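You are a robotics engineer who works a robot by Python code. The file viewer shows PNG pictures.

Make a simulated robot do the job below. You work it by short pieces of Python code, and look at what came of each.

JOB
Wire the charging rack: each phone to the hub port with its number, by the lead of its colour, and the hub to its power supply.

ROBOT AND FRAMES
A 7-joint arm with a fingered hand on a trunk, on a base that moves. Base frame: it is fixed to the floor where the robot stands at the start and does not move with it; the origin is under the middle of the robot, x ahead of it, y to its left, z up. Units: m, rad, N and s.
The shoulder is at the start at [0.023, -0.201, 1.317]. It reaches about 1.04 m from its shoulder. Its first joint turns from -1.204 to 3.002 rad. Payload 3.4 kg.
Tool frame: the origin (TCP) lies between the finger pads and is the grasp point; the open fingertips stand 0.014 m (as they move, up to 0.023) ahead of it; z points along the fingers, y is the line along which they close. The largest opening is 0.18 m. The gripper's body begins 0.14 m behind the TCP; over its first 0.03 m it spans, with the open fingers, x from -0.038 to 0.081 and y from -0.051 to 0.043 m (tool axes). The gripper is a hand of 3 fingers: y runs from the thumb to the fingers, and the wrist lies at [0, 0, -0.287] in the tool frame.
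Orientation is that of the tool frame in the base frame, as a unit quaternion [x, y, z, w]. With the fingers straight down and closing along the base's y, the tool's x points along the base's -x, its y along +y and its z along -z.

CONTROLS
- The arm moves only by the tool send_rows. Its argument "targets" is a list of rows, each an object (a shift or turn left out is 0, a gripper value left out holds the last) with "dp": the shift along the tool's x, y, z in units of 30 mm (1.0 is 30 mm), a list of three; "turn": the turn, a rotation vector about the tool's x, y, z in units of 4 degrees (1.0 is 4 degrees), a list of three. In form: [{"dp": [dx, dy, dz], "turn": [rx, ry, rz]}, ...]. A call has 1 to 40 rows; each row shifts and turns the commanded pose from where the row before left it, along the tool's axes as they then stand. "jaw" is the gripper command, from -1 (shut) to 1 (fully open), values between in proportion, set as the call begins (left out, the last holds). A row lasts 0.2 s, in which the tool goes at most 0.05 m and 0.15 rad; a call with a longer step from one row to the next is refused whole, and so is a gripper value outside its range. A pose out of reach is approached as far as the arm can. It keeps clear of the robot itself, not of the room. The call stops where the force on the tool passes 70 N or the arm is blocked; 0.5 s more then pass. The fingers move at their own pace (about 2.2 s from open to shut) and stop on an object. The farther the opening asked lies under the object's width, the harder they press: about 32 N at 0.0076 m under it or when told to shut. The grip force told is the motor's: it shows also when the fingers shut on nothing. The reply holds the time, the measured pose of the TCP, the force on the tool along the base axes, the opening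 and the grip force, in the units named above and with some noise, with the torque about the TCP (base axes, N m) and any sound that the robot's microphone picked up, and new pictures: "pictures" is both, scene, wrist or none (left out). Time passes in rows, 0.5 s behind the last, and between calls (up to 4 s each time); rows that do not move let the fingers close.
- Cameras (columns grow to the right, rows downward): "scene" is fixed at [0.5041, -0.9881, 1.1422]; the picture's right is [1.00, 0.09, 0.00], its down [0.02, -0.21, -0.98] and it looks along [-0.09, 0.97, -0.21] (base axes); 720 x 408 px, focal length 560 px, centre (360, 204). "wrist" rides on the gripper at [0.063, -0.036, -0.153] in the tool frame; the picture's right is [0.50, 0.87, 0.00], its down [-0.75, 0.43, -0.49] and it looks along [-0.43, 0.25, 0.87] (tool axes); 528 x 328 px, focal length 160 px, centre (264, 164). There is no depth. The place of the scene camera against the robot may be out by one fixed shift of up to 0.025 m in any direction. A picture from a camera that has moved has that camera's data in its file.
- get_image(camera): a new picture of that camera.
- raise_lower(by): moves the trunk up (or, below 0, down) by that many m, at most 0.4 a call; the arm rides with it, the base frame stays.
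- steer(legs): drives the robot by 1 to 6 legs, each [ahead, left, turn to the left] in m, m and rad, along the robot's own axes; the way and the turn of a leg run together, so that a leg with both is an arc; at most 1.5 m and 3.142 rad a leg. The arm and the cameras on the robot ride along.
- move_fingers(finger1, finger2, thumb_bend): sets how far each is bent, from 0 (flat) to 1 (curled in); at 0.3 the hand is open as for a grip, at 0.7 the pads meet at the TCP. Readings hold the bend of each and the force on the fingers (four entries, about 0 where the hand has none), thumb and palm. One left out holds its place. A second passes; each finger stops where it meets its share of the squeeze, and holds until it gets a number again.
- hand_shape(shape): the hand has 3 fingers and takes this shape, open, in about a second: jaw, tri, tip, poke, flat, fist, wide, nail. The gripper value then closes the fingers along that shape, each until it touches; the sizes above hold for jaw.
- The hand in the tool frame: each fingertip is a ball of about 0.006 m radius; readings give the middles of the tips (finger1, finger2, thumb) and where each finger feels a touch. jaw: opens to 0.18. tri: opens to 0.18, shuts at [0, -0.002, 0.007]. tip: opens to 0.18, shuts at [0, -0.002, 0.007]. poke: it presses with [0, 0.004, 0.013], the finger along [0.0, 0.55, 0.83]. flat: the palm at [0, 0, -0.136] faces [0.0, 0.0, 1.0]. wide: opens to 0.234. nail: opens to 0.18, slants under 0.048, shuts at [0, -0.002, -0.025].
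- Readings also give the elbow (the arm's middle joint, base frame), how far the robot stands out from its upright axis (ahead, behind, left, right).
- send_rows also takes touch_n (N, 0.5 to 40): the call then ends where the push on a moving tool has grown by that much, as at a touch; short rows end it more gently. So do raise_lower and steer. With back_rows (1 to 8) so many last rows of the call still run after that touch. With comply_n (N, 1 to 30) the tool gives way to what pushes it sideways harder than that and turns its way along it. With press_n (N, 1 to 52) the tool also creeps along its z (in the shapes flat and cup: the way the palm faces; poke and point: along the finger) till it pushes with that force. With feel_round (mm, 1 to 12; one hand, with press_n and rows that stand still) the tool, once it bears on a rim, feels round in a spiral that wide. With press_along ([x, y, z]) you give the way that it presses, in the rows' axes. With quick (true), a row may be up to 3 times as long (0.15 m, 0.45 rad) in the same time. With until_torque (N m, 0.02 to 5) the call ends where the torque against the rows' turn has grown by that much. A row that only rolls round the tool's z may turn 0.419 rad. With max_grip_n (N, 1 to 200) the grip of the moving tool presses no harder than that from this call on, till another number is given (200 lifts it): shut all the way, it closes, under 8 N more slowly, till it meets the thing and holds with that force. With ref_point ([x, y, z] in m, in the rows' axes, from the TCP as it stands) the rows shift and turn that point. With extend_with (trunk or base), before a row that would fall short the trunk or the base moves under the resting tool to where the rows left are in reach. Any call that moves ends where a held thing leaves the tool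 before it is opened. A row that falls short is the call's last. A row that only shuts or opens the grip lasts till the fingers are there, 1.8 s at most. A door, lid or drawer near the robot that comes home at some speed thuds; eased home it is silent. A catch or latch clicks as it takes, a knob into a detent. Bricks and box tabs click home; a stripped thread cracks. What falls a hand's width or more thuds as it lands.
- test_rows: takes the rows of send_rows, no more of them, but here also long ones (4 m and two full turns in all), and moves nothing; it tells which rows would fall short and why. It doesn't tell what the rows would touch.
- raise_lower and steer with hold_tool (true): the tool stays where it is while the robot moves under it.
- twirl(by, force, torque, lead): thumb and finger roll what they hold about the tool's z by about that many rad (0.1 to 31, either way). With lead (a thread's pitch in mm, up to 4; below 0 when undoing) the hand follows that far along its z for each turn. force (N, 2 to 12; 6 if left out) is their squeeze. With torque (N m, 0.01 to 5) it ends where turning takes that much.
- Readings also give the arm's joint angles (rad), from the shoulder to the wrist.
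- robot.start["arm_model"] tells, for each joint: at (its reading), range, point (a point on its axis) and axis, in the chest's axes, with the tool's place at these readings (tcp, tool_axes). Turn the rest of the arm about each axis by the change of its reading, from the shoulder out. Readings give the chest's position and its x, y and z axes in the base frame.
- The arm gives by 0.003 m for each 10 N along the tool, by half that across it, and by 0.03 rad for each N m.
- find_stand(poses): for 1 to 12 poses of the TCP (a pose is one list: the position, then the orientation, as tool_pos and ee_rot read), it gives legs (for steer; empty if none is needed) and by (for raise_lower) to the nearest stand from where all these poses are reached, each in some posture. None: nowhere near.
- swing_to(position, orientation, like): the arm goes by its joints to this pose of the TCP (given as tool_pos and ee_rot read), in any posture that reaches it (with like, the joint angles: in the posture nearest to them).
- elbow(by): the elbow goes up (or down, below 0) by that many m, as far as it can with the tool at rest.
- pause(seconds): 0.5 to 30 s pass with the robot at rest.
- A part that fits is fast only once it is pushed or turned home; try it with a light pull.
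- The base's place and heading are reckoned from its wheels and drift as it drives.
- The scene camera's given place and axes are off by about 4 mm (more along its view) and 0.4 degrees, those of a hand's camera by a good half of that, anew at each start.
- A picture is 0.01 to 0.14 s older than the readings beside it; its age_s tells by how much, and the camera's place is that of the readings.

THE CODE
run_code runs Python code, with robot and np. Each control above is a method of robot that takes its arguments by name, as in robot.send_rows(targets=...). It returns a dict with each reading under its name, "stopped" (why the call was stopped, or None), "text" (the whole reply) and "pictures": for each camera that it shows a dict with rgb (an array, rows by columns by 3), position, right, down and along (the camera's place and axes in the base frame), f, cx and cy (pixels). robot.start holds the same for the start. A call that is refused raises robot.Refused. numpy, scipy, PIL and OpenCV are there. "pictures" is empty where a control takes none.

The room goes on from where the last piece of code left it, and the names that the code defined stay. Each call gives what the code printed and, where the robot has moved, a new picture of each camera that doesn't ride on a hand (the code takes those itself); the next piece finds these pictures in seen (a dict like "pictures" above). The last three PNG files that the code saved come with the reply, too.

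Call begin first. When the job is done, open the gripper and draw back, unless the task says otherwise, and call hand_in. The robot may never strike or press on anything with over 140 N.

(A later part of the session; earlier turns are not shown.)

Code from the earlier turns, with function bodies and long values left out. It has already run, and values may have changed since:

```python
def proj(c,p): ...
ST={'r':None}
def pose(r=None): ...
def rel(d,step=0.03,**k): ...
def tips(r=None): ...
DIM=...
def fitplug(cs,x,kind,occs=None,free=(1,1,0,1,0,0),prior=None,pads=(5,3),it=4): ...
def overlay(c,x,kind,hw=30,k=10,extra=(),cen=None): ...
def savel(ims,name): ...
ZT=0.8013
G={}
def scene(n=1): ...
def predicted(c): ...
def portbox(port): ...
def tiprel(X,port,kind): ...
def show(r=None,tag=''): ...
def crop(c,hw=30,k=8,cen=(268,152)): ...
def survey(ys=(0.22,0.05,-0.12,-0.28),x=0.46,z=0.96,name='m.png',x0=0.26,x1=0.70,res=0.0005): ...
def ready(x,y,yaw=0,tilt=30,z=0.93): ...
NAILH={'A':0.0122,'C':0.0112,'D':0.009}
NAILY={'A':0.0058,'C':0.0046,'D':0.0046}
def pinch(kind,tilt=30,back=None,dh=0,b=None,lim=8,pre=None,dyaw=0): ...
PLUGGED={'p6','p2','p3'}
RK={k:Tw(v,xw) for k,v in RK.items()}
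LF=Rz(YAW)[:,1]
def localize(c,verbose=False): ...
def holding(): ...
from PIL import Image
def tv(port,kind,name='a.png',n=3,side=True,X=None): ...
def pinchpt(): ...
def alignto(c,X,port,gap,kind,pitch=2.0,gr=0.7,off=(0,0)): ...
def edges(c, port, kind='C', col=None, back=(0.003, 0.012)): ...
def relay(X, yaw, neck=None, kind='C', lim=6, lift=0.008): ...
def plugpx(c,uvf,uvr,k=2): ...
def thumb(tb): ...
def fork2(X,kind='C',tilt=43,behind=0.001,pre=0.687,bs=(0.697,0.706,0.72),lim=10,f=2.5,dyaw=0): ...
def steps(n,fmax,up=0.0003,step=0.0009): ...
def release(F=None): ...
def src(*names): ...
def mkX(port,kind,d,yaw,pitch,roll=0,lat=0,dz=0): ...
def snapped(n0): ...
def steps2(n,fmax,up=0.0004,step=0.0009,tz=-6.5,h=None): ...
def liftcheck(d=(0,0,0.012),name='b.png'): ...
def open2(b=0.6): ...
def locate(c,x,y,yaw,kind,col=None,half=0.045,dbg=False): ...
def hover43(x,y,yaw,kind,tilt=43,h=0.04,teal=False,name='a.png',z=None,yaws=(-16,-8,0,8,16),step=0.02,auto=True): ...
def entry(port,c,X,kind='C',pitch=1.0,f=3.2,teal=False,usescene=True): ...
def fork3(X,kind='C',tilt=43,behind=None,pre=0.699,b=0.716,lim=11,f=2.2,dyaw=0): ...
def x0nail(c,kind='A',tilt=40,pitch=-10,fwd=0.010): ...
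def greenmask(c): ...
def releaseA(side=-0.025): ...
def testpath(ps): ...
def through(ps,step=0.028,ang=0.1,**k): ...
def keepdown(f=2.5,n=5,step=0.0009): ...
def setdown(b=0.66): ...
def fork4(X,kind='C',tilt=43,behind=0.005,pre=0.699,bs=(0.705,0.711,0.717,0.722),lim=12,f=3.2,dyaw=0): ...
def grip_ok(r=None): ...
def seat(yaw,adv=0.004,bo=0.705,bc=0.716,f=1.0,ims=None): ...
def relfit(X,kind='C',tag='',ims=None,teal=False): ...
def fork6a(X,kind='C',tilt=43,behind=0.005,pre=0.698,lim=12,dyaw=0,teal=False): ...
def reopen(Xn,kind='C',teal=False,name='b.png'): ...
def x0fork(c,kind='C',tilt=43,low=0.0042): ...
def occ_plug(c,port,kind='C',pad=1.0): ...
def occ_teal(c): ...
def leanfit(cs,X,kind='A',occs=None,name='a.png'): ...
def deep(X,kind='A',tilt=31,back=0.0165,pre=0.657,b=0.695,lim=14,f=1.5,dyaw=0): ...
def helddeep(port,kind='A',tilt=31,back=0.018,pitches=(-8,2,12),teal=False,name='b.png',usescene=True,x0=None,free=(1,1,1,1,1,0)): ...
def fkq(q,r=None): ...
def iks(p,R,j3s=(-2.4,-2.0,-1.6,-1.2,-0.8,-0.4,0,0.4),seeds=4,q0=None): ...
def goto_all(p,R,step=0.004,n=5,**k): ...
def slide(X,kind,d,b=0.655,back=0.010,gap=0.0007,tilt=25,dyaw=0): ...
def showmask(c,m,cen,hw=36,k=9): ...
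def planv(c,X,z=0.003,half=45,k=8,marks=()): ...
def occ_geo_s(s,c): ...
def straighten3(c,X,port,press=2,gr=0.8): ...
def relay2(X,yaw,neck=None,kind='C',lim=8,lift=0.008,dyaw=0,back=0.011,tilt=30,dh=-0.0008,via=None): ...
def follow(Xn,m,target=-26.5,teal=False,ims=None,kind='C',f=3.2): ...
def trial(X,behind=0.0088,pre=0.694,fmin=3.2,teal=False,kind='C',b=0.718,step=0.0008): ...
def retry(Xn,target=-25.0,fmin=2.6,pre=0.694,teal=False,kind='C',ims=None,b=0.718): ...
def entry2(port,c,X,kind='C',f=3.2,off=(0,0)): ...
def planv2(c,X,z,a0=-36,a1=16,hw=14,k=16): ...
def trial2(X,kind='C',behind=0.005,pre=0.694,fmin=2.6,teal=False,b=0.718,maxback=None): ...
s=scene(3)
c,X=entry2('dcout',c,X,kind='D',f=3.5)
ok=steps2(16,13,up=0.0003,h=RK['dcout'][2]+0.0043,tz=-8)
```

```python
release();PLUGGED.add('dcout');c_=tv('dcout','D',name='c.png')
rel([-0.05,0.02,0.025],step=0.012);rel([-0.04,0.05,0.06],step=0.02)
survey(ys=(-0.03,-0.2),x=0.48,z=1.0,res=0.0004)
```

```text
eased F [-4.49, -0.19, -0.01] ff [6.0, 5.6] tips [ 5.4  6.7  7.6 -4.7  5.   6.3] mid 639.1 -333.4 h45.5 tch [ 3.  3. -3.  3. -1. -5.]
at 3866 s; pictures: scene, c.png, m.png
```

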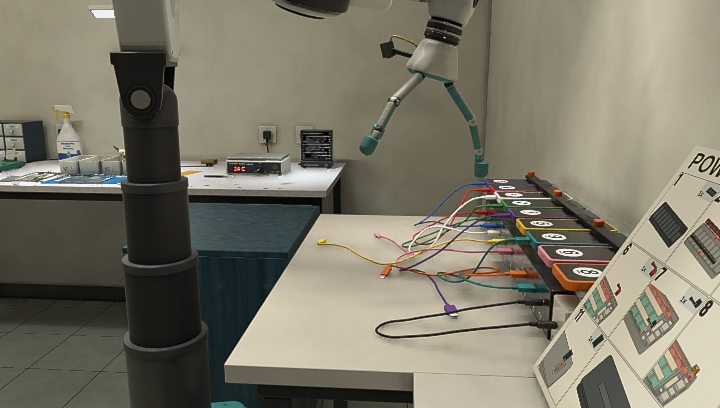

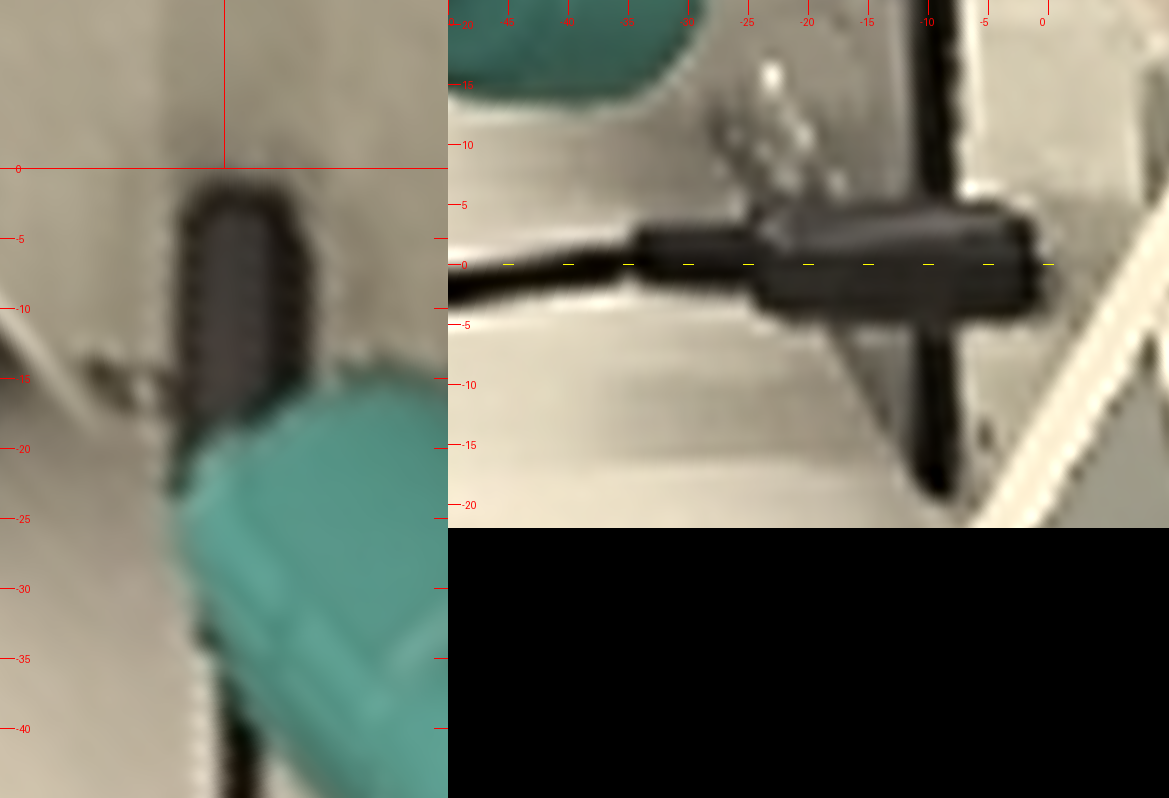

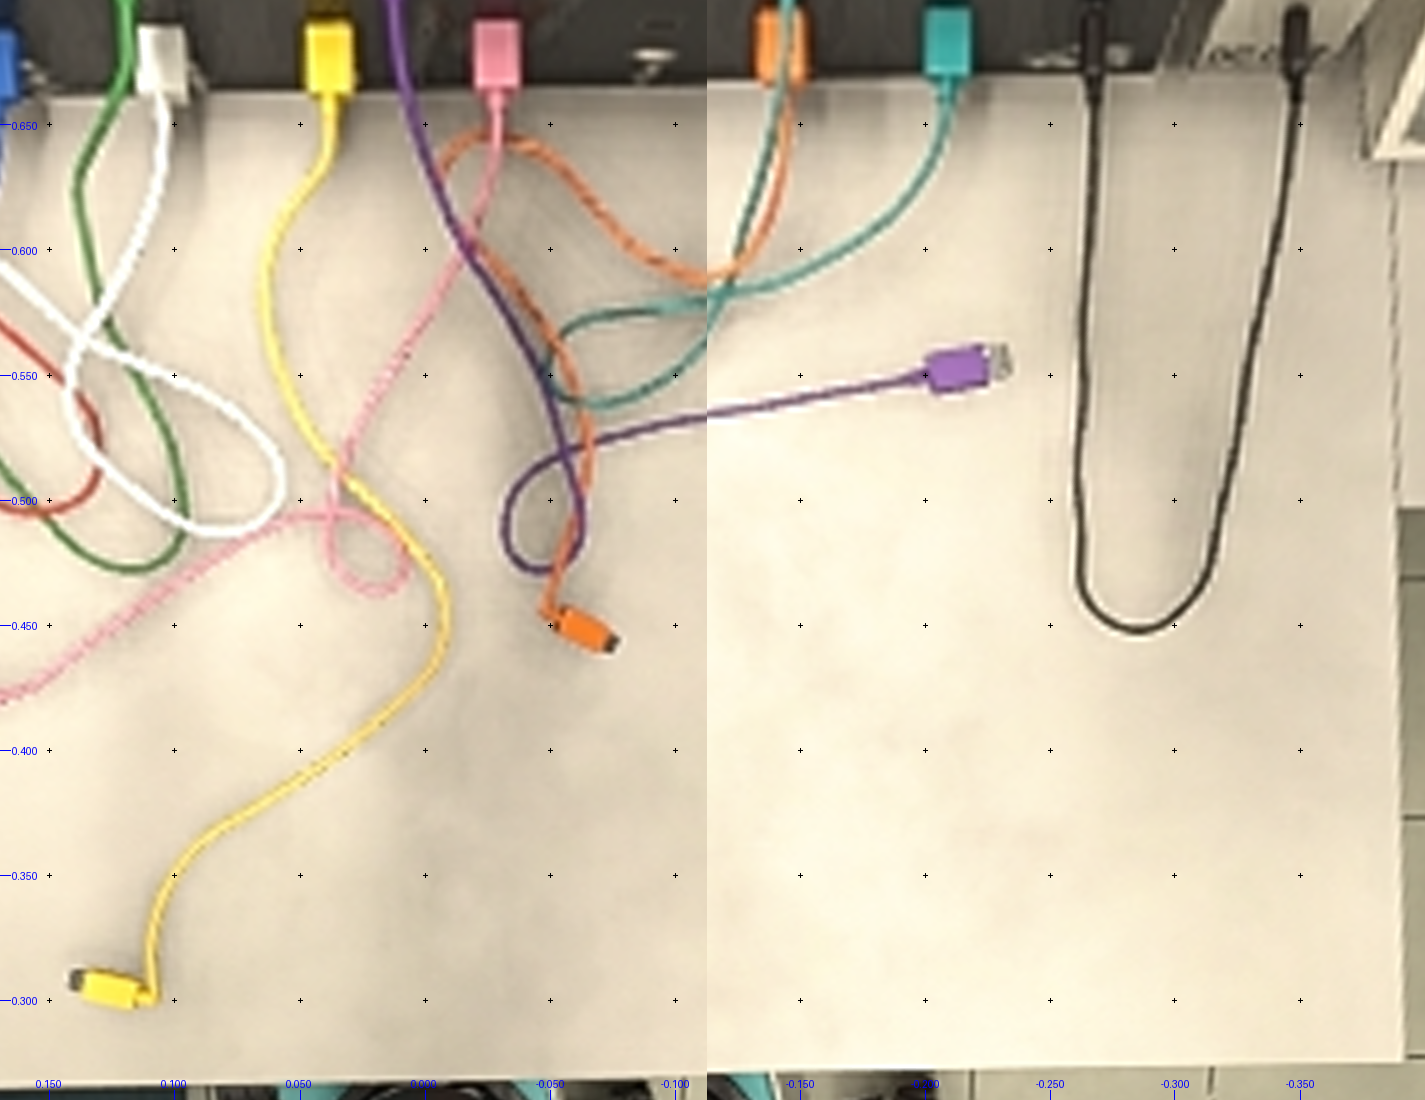

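```python
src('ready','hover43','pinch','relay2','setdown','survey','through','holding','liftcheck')
print(pose())
```

```text
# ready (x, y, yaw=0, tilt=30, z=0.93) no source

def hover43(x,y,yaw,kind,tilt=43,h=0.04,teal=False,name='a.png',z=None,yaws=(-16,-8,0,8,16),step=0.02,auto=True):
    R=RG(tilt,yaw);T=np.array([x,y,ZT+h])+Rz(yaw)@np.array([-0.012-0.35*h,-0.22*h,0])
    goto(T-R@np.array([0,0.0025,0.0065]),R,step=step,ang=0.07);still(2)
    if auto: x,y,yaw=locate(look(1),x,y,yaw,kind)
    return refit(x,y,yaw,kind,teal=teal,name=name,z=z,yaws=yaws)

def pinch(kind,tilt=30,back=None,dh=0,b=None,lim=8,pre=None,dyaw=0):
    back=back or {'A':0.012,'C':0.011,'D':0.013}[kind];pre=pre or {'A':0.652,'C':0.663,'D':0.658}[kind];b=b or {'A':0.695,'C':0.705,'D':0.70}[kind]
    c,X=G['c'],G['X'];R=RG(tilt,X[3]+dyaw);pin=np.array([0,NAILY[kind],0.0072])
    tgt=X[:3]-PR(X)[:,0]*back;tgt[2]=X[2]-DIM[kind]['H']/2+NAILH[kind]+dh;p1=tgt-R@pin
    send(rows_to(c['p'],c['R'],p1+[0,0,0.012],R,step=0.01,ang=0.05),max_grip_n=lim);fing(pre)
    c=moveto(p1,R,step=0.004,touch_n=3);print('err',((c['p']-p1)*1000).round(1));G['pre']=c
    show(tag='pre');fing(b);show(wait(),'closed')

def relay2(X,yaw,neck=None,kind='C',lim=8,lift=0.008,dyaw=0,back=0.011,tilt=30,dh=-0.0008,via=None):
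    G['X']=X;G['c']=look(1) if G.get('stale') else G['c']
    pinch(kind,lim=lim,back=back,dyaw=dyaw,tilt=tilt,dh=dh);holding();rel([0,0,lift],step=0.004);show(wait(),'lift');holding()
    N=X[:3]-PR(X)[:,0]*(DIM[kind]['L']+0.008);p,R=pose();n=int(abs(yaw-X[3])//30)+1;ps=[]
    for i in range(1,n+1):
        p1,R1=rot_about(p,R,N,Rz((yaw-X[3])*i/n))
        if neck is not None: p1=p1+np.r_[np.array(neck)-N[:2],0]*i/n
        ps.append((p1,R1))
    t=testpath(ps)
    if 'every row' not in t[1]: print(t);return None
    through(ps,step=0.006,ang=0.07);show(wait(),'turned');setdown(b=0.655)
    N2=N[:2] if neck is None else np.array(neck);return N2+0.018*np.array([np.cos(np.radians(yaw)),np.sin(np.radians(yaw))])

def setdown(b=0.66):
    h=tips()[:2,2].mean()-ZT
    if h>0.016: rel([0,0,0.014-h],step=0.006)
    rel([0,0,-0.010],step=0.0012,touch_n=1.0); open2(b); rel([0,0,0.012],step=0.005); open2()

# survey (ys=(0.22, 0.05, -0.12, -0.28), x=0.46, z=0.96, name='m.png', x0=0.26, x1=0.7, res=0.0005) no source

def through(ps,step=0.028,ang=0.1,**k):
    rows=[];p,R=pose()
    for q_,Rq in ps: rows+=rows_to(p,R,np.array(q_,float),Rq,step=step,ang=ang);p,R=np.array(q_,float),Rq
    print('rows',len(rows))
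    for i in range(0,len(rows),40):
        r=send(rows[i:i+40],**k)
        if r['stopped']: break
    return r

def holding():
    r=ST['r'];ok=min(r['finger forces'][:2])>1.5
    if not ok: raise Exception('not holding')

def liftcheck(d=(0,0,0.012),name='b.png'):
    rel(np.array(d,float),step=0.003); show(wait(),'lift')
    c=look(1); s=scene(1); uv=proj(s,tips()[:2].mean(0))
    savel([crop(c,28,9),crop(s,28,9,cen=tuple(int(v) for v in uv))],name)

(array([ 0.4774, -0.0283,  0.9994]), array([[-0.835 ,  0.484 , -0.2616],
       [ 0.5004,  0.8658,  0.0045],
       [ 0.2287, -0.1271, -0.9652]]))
at 3866 s; pictures: none, as the robot has not moved
```

```python
import inspect
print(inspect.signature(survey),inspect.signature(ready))
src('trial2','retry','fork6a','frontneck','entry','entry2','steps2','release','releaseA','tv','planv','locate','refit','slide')
s=scene(1)
from PIL import Image
Image.fromarray(s['rgb']).resize((1440,816),Image.LANCZOS).save('s.png')
survey((0.15,-0.02,-0.2),x=0.47,z=1.0)
```

```text
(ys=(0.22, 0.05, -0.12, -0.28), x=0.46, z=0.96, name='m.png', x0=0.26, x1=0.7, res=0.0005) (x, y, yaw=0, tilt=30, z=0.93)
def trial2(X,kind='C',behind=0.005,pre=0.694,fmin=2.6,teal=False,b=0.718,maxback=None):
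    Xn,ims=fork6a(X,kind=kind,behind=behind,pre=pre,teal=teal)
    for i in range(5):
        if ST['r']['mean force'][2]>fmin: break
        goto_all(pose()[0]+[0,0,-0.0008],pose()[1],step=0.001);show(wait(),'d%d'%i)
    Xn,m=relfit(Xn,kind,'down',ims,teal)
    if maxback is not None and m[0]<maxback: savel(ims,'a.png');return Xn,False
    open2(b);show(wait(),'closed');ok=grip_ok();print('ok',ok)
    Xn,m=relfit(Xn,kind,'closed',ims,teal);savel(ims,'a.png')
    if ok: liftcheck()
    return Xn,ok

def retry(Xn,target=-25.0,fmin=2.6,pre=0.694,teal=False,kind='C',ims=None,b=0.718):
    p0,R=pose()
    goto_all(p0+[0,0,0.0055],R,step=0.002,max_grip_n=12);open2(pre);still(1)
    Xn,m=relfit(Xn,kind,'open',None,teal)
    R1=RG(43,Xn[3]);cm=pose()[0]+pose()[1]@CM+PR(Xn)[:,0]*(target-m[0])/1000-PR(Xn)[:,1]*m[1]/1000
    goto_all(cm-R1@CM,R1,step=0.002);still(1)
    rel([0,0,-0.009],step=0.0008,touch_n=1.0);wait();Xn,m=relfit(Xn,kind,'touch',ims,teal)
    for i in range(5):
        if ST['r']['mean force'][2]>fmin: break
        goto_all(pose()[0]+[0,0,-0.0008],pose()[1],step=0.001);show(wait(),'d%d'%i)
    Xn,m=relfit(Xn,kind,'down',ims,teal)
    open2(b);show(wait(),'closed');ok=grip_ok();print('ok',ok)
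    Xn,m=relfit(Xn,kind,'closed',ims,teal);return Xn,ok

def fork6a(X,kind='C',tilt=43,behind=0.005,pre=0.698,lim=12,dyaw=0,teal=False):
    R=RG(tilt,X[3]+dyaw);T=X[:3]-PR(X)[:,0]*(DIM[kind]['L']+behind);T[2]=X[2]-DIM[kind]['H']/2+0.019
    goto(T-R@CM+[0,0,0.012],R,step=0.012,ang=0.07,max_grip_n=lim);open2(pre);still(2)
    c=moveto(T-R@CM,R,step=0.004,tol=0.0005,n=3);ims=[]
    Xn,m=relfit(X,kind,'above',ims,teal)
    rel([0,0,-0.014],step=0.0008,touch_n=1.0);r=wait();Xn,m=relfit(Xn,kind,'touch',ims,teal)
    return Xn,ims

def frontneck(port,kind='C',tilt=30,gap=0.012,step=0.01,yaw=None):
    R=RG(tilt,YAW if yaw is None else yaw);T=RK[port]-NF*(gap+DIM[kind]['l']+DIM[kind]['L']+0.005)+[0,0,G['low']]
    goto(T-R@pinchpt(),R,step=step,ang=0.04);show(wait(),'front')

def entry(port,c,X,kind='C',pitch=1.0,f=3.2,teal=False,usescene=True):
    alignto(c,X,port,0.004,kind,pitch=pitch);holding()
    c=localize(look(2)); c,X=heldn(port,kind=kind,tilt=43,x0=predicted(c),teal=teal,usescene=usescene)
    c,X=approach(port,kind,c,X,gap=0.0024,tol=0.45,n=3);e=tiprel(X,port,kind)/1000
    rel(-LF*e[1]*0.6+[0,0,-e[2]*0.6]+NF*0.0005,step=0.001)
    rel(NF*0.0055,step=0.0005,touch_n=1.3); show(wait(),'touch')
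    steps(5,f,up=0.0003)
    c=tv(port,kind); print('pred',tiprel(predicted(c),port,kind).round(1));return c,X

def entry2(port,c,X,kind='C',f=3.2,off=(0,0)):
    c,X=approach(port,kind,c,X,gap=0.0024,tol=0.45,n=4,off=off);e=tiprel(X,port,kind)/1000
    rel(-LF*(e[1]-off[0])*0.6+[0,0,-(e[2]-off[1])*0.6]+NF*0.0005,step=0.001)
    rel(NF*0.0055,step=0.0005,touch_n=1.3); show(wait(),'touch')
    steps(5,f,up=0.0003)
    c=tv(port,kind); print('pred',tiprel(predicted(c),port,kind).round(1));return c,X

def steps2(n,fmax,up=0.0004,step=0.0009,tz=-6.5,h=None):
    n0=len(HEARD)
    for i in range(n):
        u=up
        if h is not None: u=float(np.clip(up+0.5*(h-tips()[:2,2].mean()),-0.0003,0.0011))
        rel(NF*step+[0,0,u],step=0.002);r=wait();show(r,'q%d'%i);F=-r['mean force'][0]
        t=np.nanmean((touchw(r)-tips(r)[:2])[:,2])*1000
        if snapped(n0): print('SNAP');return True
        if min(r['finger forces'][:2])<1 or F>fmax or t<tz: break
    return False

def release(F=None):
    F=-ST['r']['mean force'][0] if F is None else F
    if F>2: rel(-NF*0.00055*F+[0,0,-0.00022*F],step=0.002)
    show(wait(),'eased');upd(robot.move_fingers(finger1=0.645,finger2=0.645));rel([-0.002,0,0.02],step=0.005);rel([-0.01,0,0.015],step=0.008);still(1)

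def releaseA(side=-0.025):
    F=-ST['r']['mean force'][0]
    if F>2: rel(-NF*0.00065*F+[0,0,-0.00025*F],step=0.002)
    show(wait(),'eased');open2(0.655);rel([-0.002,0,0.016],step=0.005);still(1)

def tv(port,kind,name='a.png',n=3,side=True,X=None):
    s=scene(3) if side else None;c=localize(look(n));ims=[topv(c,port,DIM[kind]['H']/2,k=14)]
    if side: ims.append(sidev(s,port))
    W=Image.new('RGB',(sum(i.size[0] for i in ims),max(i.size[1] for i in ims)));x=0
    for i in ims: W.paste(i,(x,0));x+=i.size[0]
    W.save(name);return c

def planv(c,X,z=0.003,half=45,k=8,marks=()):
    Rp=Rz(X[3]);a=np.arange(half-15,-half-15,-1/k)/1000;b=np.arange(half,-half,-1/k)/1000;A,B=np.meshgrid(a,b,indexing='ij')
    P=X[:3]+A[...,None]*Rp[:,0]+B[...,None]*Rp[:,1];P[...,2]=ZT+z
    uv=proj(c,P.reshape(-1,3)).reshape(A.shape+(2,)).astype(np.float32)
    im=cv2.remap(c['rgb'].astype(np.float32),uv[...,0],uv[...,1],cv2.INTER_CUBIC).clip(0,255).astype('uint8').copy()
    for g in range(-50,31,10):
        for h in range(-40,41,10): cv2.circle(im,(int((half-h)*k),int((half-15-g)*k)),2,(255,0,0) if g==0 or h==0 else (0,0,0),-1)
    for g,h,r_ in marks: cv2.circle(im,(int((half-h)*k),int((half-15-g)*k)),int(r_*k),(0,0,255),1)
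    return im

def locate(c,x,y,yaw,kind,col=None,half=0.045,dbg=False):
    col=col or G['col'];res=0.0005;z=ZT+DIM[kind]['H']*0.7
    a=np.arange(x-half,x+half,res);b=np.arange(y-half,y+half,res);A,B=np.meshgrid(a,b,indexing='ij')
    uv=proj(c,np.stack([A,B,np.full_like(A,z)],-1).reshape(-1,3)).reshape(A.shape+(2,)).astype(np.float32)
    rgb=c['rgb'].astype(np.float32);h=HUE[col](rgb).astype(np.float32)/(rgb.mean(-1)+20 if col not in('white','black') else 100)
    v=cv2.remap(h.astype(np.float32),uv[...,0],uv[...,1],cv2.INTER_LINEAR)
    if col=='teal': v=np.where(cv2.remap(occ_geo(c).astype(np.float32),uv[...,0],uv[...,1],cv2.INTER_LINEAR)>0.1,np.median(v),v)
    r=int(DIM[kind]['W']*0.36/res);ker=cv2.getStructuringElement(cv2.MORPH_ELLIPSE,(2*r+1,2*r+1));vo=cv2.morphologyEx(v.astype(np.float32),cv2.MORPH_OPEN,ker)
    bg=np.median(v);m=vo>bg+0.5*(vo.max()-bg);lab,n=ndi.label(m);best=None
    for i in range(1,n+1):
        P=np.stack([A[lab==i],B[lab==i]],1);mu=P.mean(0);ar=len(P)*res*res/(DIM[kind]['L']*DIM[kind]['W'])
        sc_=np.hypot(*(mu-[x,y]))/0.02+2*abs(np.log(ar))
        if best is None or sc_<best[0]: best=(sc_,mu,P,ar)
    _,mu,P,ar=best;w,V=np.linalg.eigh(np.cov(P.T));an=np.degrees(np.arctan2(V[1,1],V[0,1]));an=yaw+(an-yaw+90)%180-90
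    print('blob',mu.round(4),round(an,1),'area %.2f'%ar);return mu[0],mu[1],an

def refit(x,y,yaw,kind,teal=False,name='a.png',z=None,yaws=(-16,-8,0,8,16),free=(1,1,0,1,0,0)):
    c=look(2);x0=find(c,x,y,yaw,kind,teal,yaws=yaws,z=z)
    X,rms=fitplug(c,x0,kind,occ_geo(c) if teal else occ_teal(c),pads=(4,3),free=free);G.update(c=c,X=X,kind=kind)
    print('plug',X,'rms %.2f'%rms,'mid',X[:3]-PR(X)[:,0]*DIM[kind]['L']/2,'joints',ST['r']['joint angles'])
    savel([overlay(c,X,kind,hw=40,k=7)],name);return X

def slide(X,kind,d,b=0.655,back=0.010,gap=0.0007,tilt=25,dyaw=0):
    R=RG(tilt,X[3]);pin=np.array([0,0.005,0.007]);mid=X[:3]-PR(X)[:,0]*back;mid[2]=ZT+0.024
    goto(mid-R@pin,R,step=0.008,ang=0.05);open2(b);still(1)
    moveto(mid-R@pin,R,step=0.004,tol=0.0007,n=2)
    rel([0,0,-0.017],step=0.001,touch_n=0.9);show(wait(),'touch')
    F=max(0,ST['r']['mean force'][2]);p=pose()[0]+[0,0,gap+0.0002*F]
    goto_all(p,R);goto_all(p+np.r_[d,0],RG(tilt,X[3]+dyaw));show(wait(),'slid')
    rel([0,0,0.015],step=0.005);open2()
at 3874 s; pictures: scene, s.png, m.png
```

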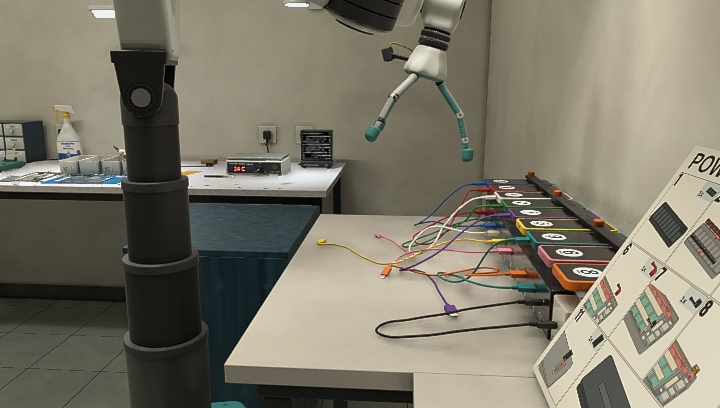

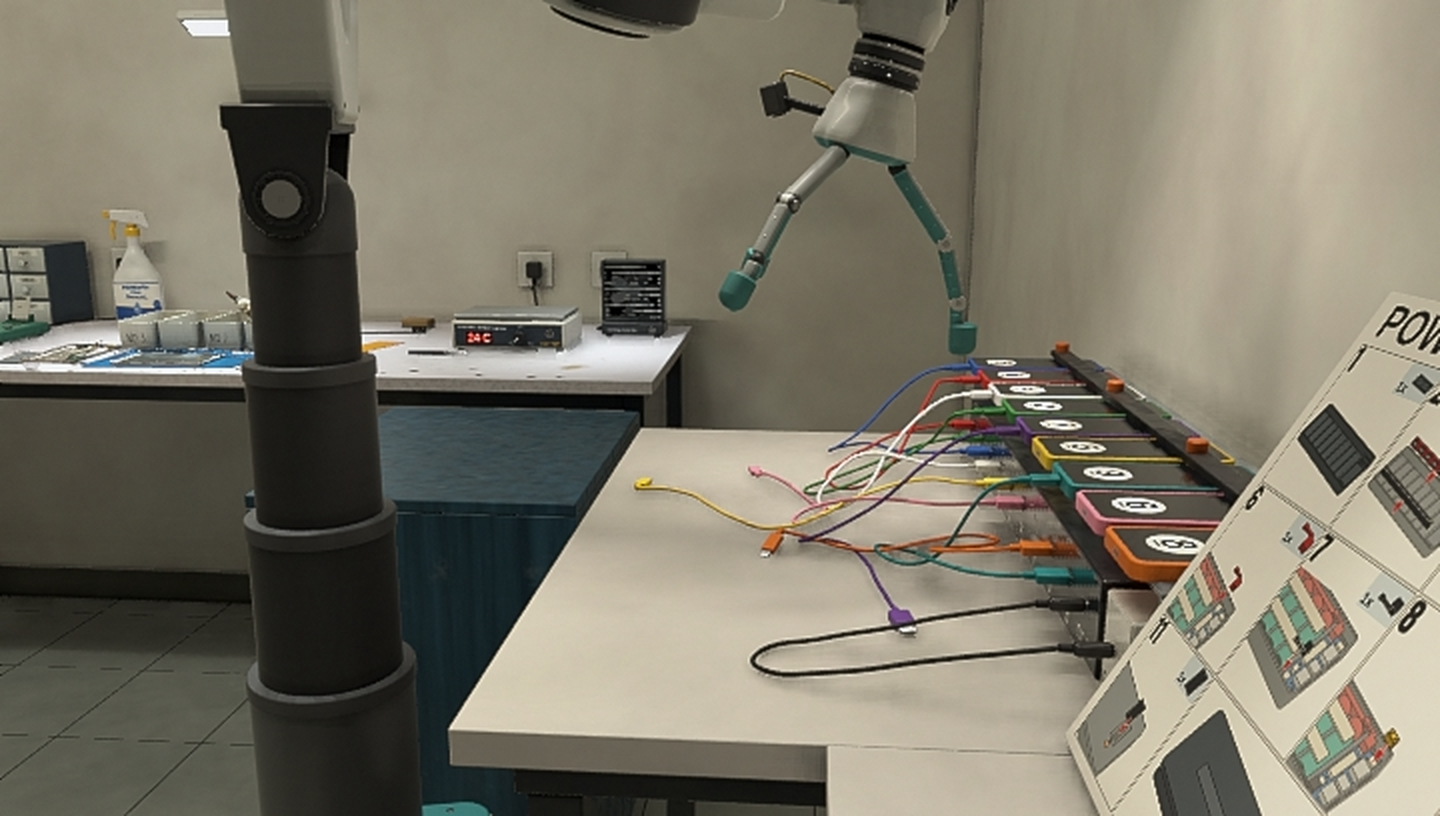

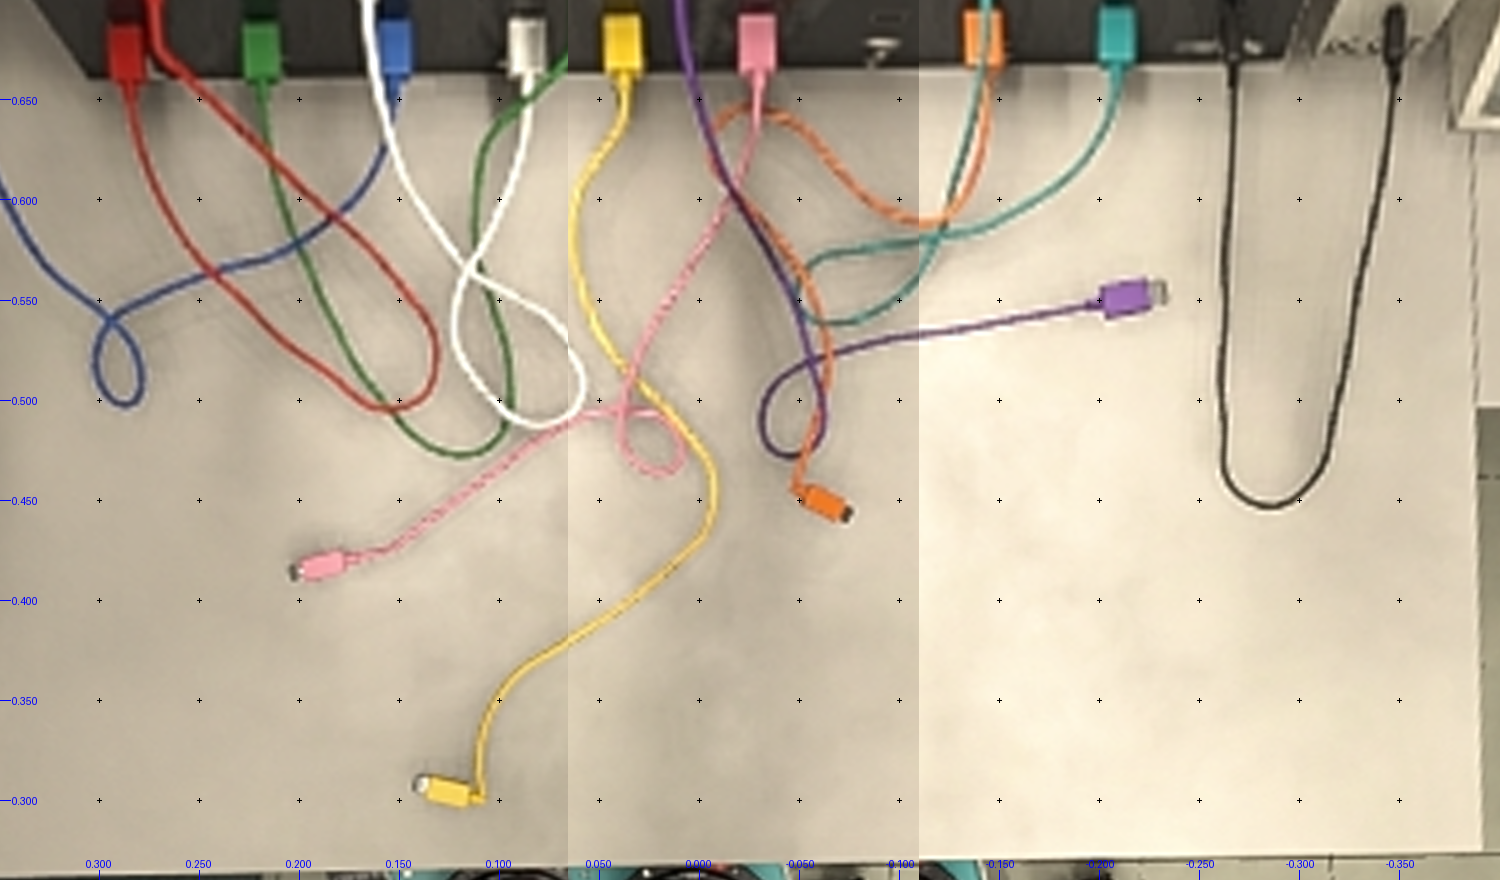

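```python
G['col']='orange'
ready(0.44,-0.06,-60,30,0.93)
print(ST['r']['joint angles'])
X=hover43(0.448,-0.063,-115,'C',tilt=30)
c=G['c']
savel([planv(c,X)],'p.png')
s=scene(2); savel([crop(s,40,8,cen=tuple(int(v) for v in proj(s,X[:3])))],'s.png')
```

```text
[1.304, 0.62, -2.011, 2.238, 0.96, -1.789, -0.087]
blob [ 0.4501 -0.0617] -125.4 area 1.31
plug [   0.4444   -0.0701    0.8042 -125.7168    0.        0.    ] rms 0.59 mid [ 0.4503 -0.0619  0.8042] joints [1.117, 0.48, -1.754, 1.672, 1.314, -1.728, 0.408]
at 3886 s; pictures: scene, a.png, p.png, s.png
```

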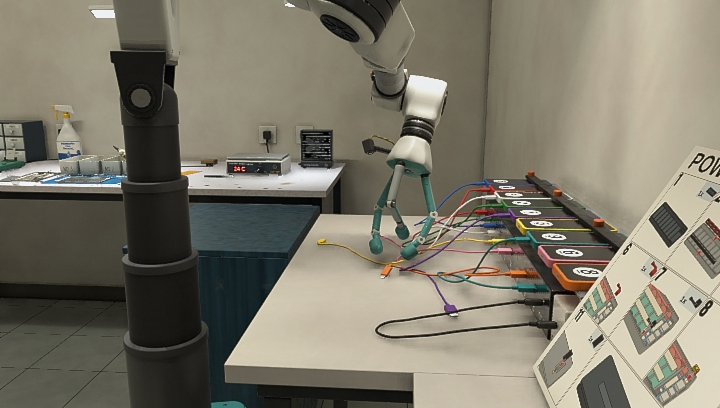

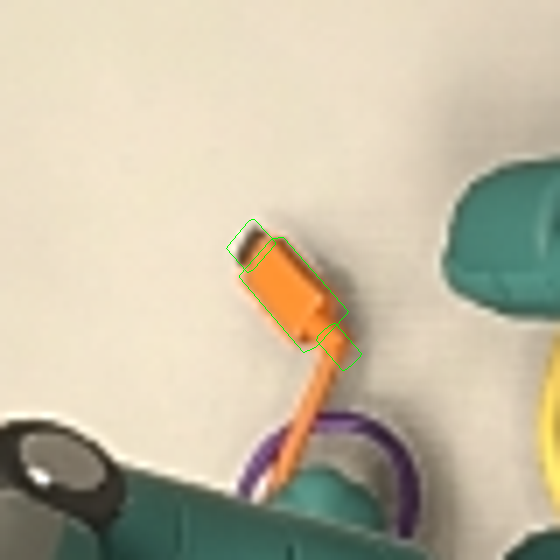

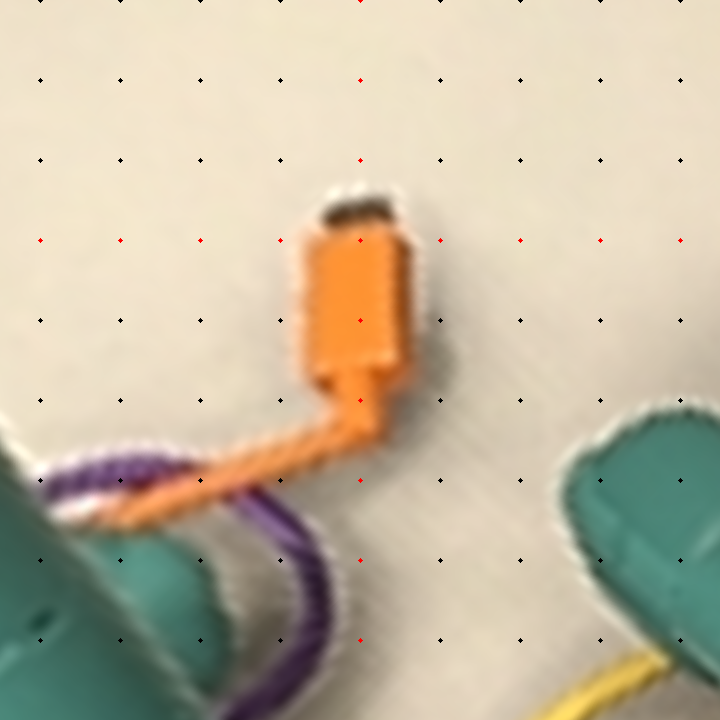

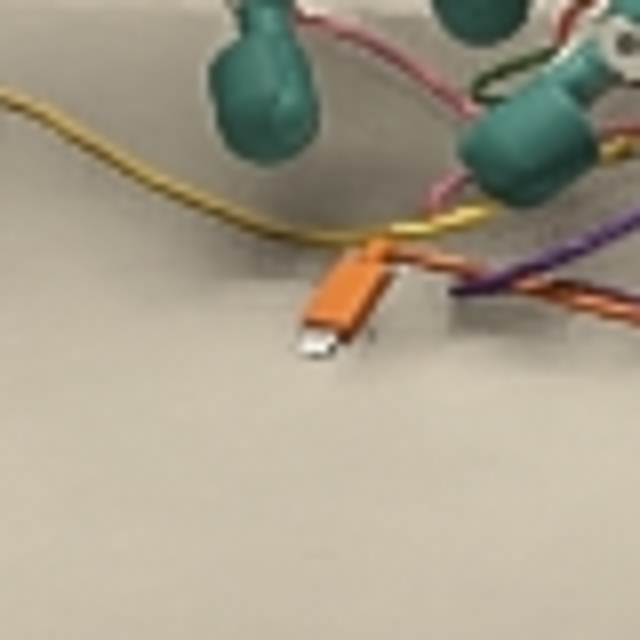

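```python
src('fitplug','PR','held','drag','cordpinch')
c=G['c']
for pit in (15,30,-15,-30):
    x0=X.copy(); x0[4]=pit; x0[2]=ZT+0.006
    X2,rms=fitplug(c,x0,'C',occ_teal(c),pads=(4,3),free=(1,1,0,1,1,1))
    print(pit,X2,rms)
print(DIM['C'],NAILH,NAILY)
```

```text
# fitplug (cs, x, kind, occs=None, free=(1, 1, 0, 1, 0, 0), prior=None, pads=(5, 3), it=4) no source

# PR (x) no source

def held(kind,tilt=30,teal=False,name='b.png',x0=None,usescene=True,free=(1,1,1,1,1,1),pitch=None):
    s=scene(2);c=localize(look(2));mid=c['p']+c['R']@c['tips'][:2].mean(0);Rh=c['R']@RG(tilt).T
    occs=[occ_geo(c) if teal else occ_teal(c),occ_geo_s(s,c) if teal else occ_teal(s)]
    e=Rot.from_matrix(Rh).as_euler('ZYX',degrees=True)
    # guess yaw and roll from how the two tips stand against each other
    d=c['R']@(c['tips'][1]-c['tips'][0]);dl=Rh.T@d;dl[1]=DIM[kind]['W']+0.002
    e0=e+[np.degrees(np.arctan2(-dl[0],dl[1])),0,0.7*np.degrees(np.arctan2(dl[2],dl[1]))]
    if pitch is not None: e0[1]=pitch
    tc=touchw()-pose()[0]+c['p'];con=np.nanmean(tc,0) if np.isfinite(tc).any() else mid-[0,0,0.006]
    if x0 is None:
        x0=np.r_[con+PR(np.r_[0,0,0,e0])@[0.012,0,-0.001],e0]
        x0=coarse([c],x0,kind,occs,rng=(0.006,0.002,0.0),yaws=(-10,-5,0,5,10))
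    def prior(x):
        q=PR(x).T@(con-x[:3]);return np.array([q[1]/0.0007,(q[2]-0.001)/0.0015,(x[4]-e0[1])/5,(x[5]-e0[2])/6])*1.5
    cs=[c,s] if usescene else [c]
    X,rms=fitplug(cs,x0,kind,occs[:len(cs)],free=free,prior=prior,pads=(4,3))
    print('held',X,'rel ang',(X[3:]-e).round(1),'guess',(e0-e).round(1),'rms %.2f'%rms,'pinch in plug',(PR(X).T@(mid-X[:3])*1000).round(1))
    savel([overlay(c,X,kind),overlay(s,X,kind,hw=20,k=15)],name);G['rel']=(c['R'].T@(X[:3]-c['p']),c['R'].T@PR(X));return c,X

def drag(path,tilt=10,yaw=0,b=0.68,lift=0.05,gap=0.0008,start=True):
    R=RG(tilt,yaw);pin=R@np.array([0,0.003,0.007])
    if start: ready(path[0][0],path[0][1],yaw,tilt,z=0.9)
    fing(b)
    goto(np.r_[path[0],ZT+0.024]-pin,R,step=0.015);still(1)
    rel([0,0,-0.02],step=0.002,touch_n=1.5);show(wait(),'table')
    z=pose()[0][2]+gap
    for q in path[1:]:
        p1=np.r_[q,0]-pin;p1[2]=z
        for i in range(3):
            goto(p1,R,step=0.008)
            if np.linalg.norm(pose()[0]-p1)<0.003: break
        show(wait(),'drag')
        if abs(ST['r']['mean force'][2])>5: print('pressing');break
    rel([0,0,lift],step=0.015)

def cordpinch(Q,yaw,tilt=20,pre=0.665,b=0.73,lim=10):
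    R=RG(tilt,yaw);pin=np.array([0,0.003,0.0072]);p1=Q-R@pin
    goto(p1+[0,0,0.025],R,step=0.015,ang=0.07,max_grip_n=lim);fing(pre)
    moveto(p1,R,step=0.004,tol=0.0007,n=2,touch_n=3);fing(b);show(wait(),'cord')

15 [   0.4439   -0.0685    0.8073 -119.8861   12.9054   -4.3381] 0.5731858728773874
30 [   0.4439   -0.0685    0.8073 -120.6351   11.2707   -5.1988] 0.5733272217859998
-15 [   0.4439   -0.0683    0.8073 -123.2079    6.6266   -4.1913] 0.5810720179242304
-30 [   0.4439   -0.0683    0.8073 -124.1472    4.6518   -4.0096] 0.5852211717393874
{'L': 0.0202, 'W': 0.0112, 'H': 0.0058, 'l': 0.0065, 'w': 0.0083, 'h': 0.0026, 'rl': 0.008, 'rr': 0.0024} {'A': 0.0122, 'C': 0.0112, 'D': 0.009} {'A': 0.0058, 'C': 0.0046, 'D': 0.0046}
at 3886 s; pictures: none, as the robot has not moved
```

```python
s=scene(2);c=localize(look(2))
for pit in (15,30):
    x0=X.copy(); x0[4]=pit; x0[2]=ZT+0.006
    X2,rms=fitplug([c,s],x0,'C',[occ_teal(c),occ_teal(s)],pads=(4,3),free=(1,1,1,1,1,1))
    print(pit,X2,rms)
savel([overlay(c,X2,'C'),overlay(s,X2,'C',hw=20,k=15)],'a.png')
print(c['p'],pose()[0])
```

```text
no marks
15 [   0.4451   -0.0688    0.8049 -113.8345   24.3601    0.3193] 0.6140989892694114
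30 [   0.4451   -0.0688    0.8049 -113.5608   23.827     0.4838] 0.619794596617553
[ 0.451  -0.0337  0.8493] [ 0.4505 -0.034   0.8498]
at 3886 s; pictures: a.png
```

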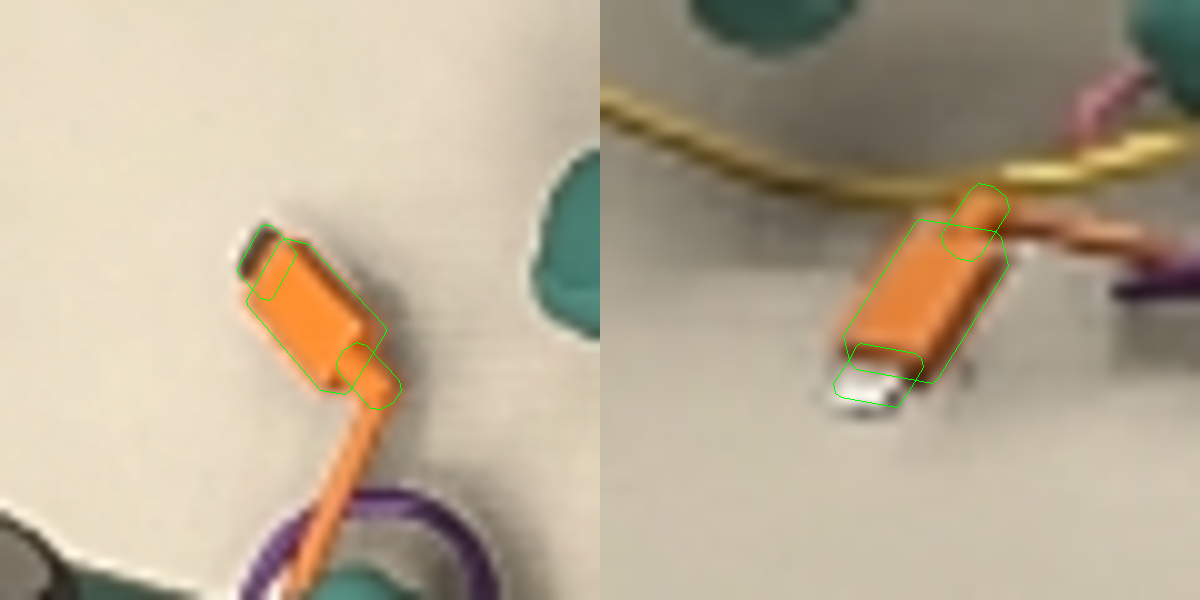

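```python
G['c']=look(2)
X3,rms=fitplug(G['c'],X2.copy(),'C',occ_teal(G['c']),pads=(4,3),free=(1,1,0,0,0,0));print(X3,rms)
G['X']=X3
pinch('C',tilt=25,back=0.009,dh=0.0015,lim=8)
c=look(1);s=scene(1)
savel([crop(c,40,7),crop(s,35,8,cen=tuple(int(v) for v in proj(s,tips()[:2].mean(0))))],'b.png')
```

```text
[   0.4452   -0.0687    0.8049 -113.5608   23.827     0.4838] 0.557393472871438
err [-0.1  1.1  0.3]
pre F [0.23, -0.43, -0.49] ff [0.1, 0.1] tips [ 14.5   7.7   6.4 -13.    7.9   6.5] mid 448.7 -57.3 h12.1 tch [nan nan nan nan nan nan]  
closed F [-0.19, -0.42, 0.17] ff [4.2, 3.6] tips [ 9.3  7.2  8.1 -8.   4.   8.3] mid 447.7 -60.0 h11.6 tch [ 2. -2. -7. -2.  2. -5.]
at 3893 s; pictures: scene, b.png
```

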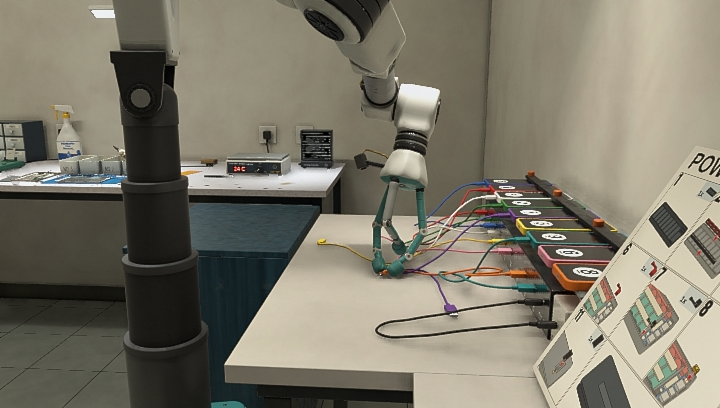

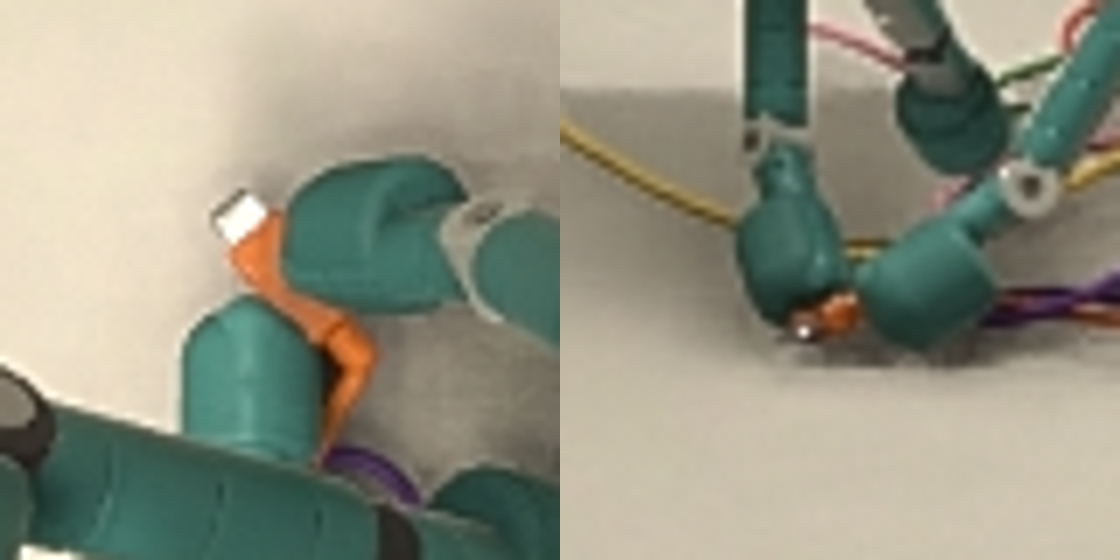

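```python
rel([0,0,0.006],step=0.003);show(wait(),'lift');holding()
p,R=pose()
ps=[(p+[-0.03,-0.025,0],R),(p+[-0.055,-0.06,0],R)]
print(testpath(ps))
through(ps,step=0.007);show(wait(),'mid');holding()
c=look(1);s=scene(1)
Image.fromarray(c['rgb']).resize((1584,984),Image.LANCZOS).save('w.png')
savel([crop(s,110,5,cen=(440,280))],'s.png')
```

```text
lift F [-0.06, 0.18, -0.08] ff [4.4, 3.4] tips [ 7.7  7.9  8.2 -6.9  3.3  8. ] mid 448.4 -60.9 h17.5 tch [ 1. -1. -8. -2.  2. -6.]  
(2, 'every row is in reach\nfingertips at the last pose, as now bent (base frame): [[0.386, -0.116, 0.818], [0.399, -0.125, 0.819], [0.418, -0.064, 0.84]]')
rows 13
mid F [0.17, -0.15, -0.21] ff [4.3, 3.5] tips [ 7.7  7.9  8.2 -6.9  3.3  8. ] mid 392.1 -121.1 h17.0 tch [ 1. -1. -7. -1.  1. -6.]
at 3898 s; pictures: scene, w.png, s.png
```

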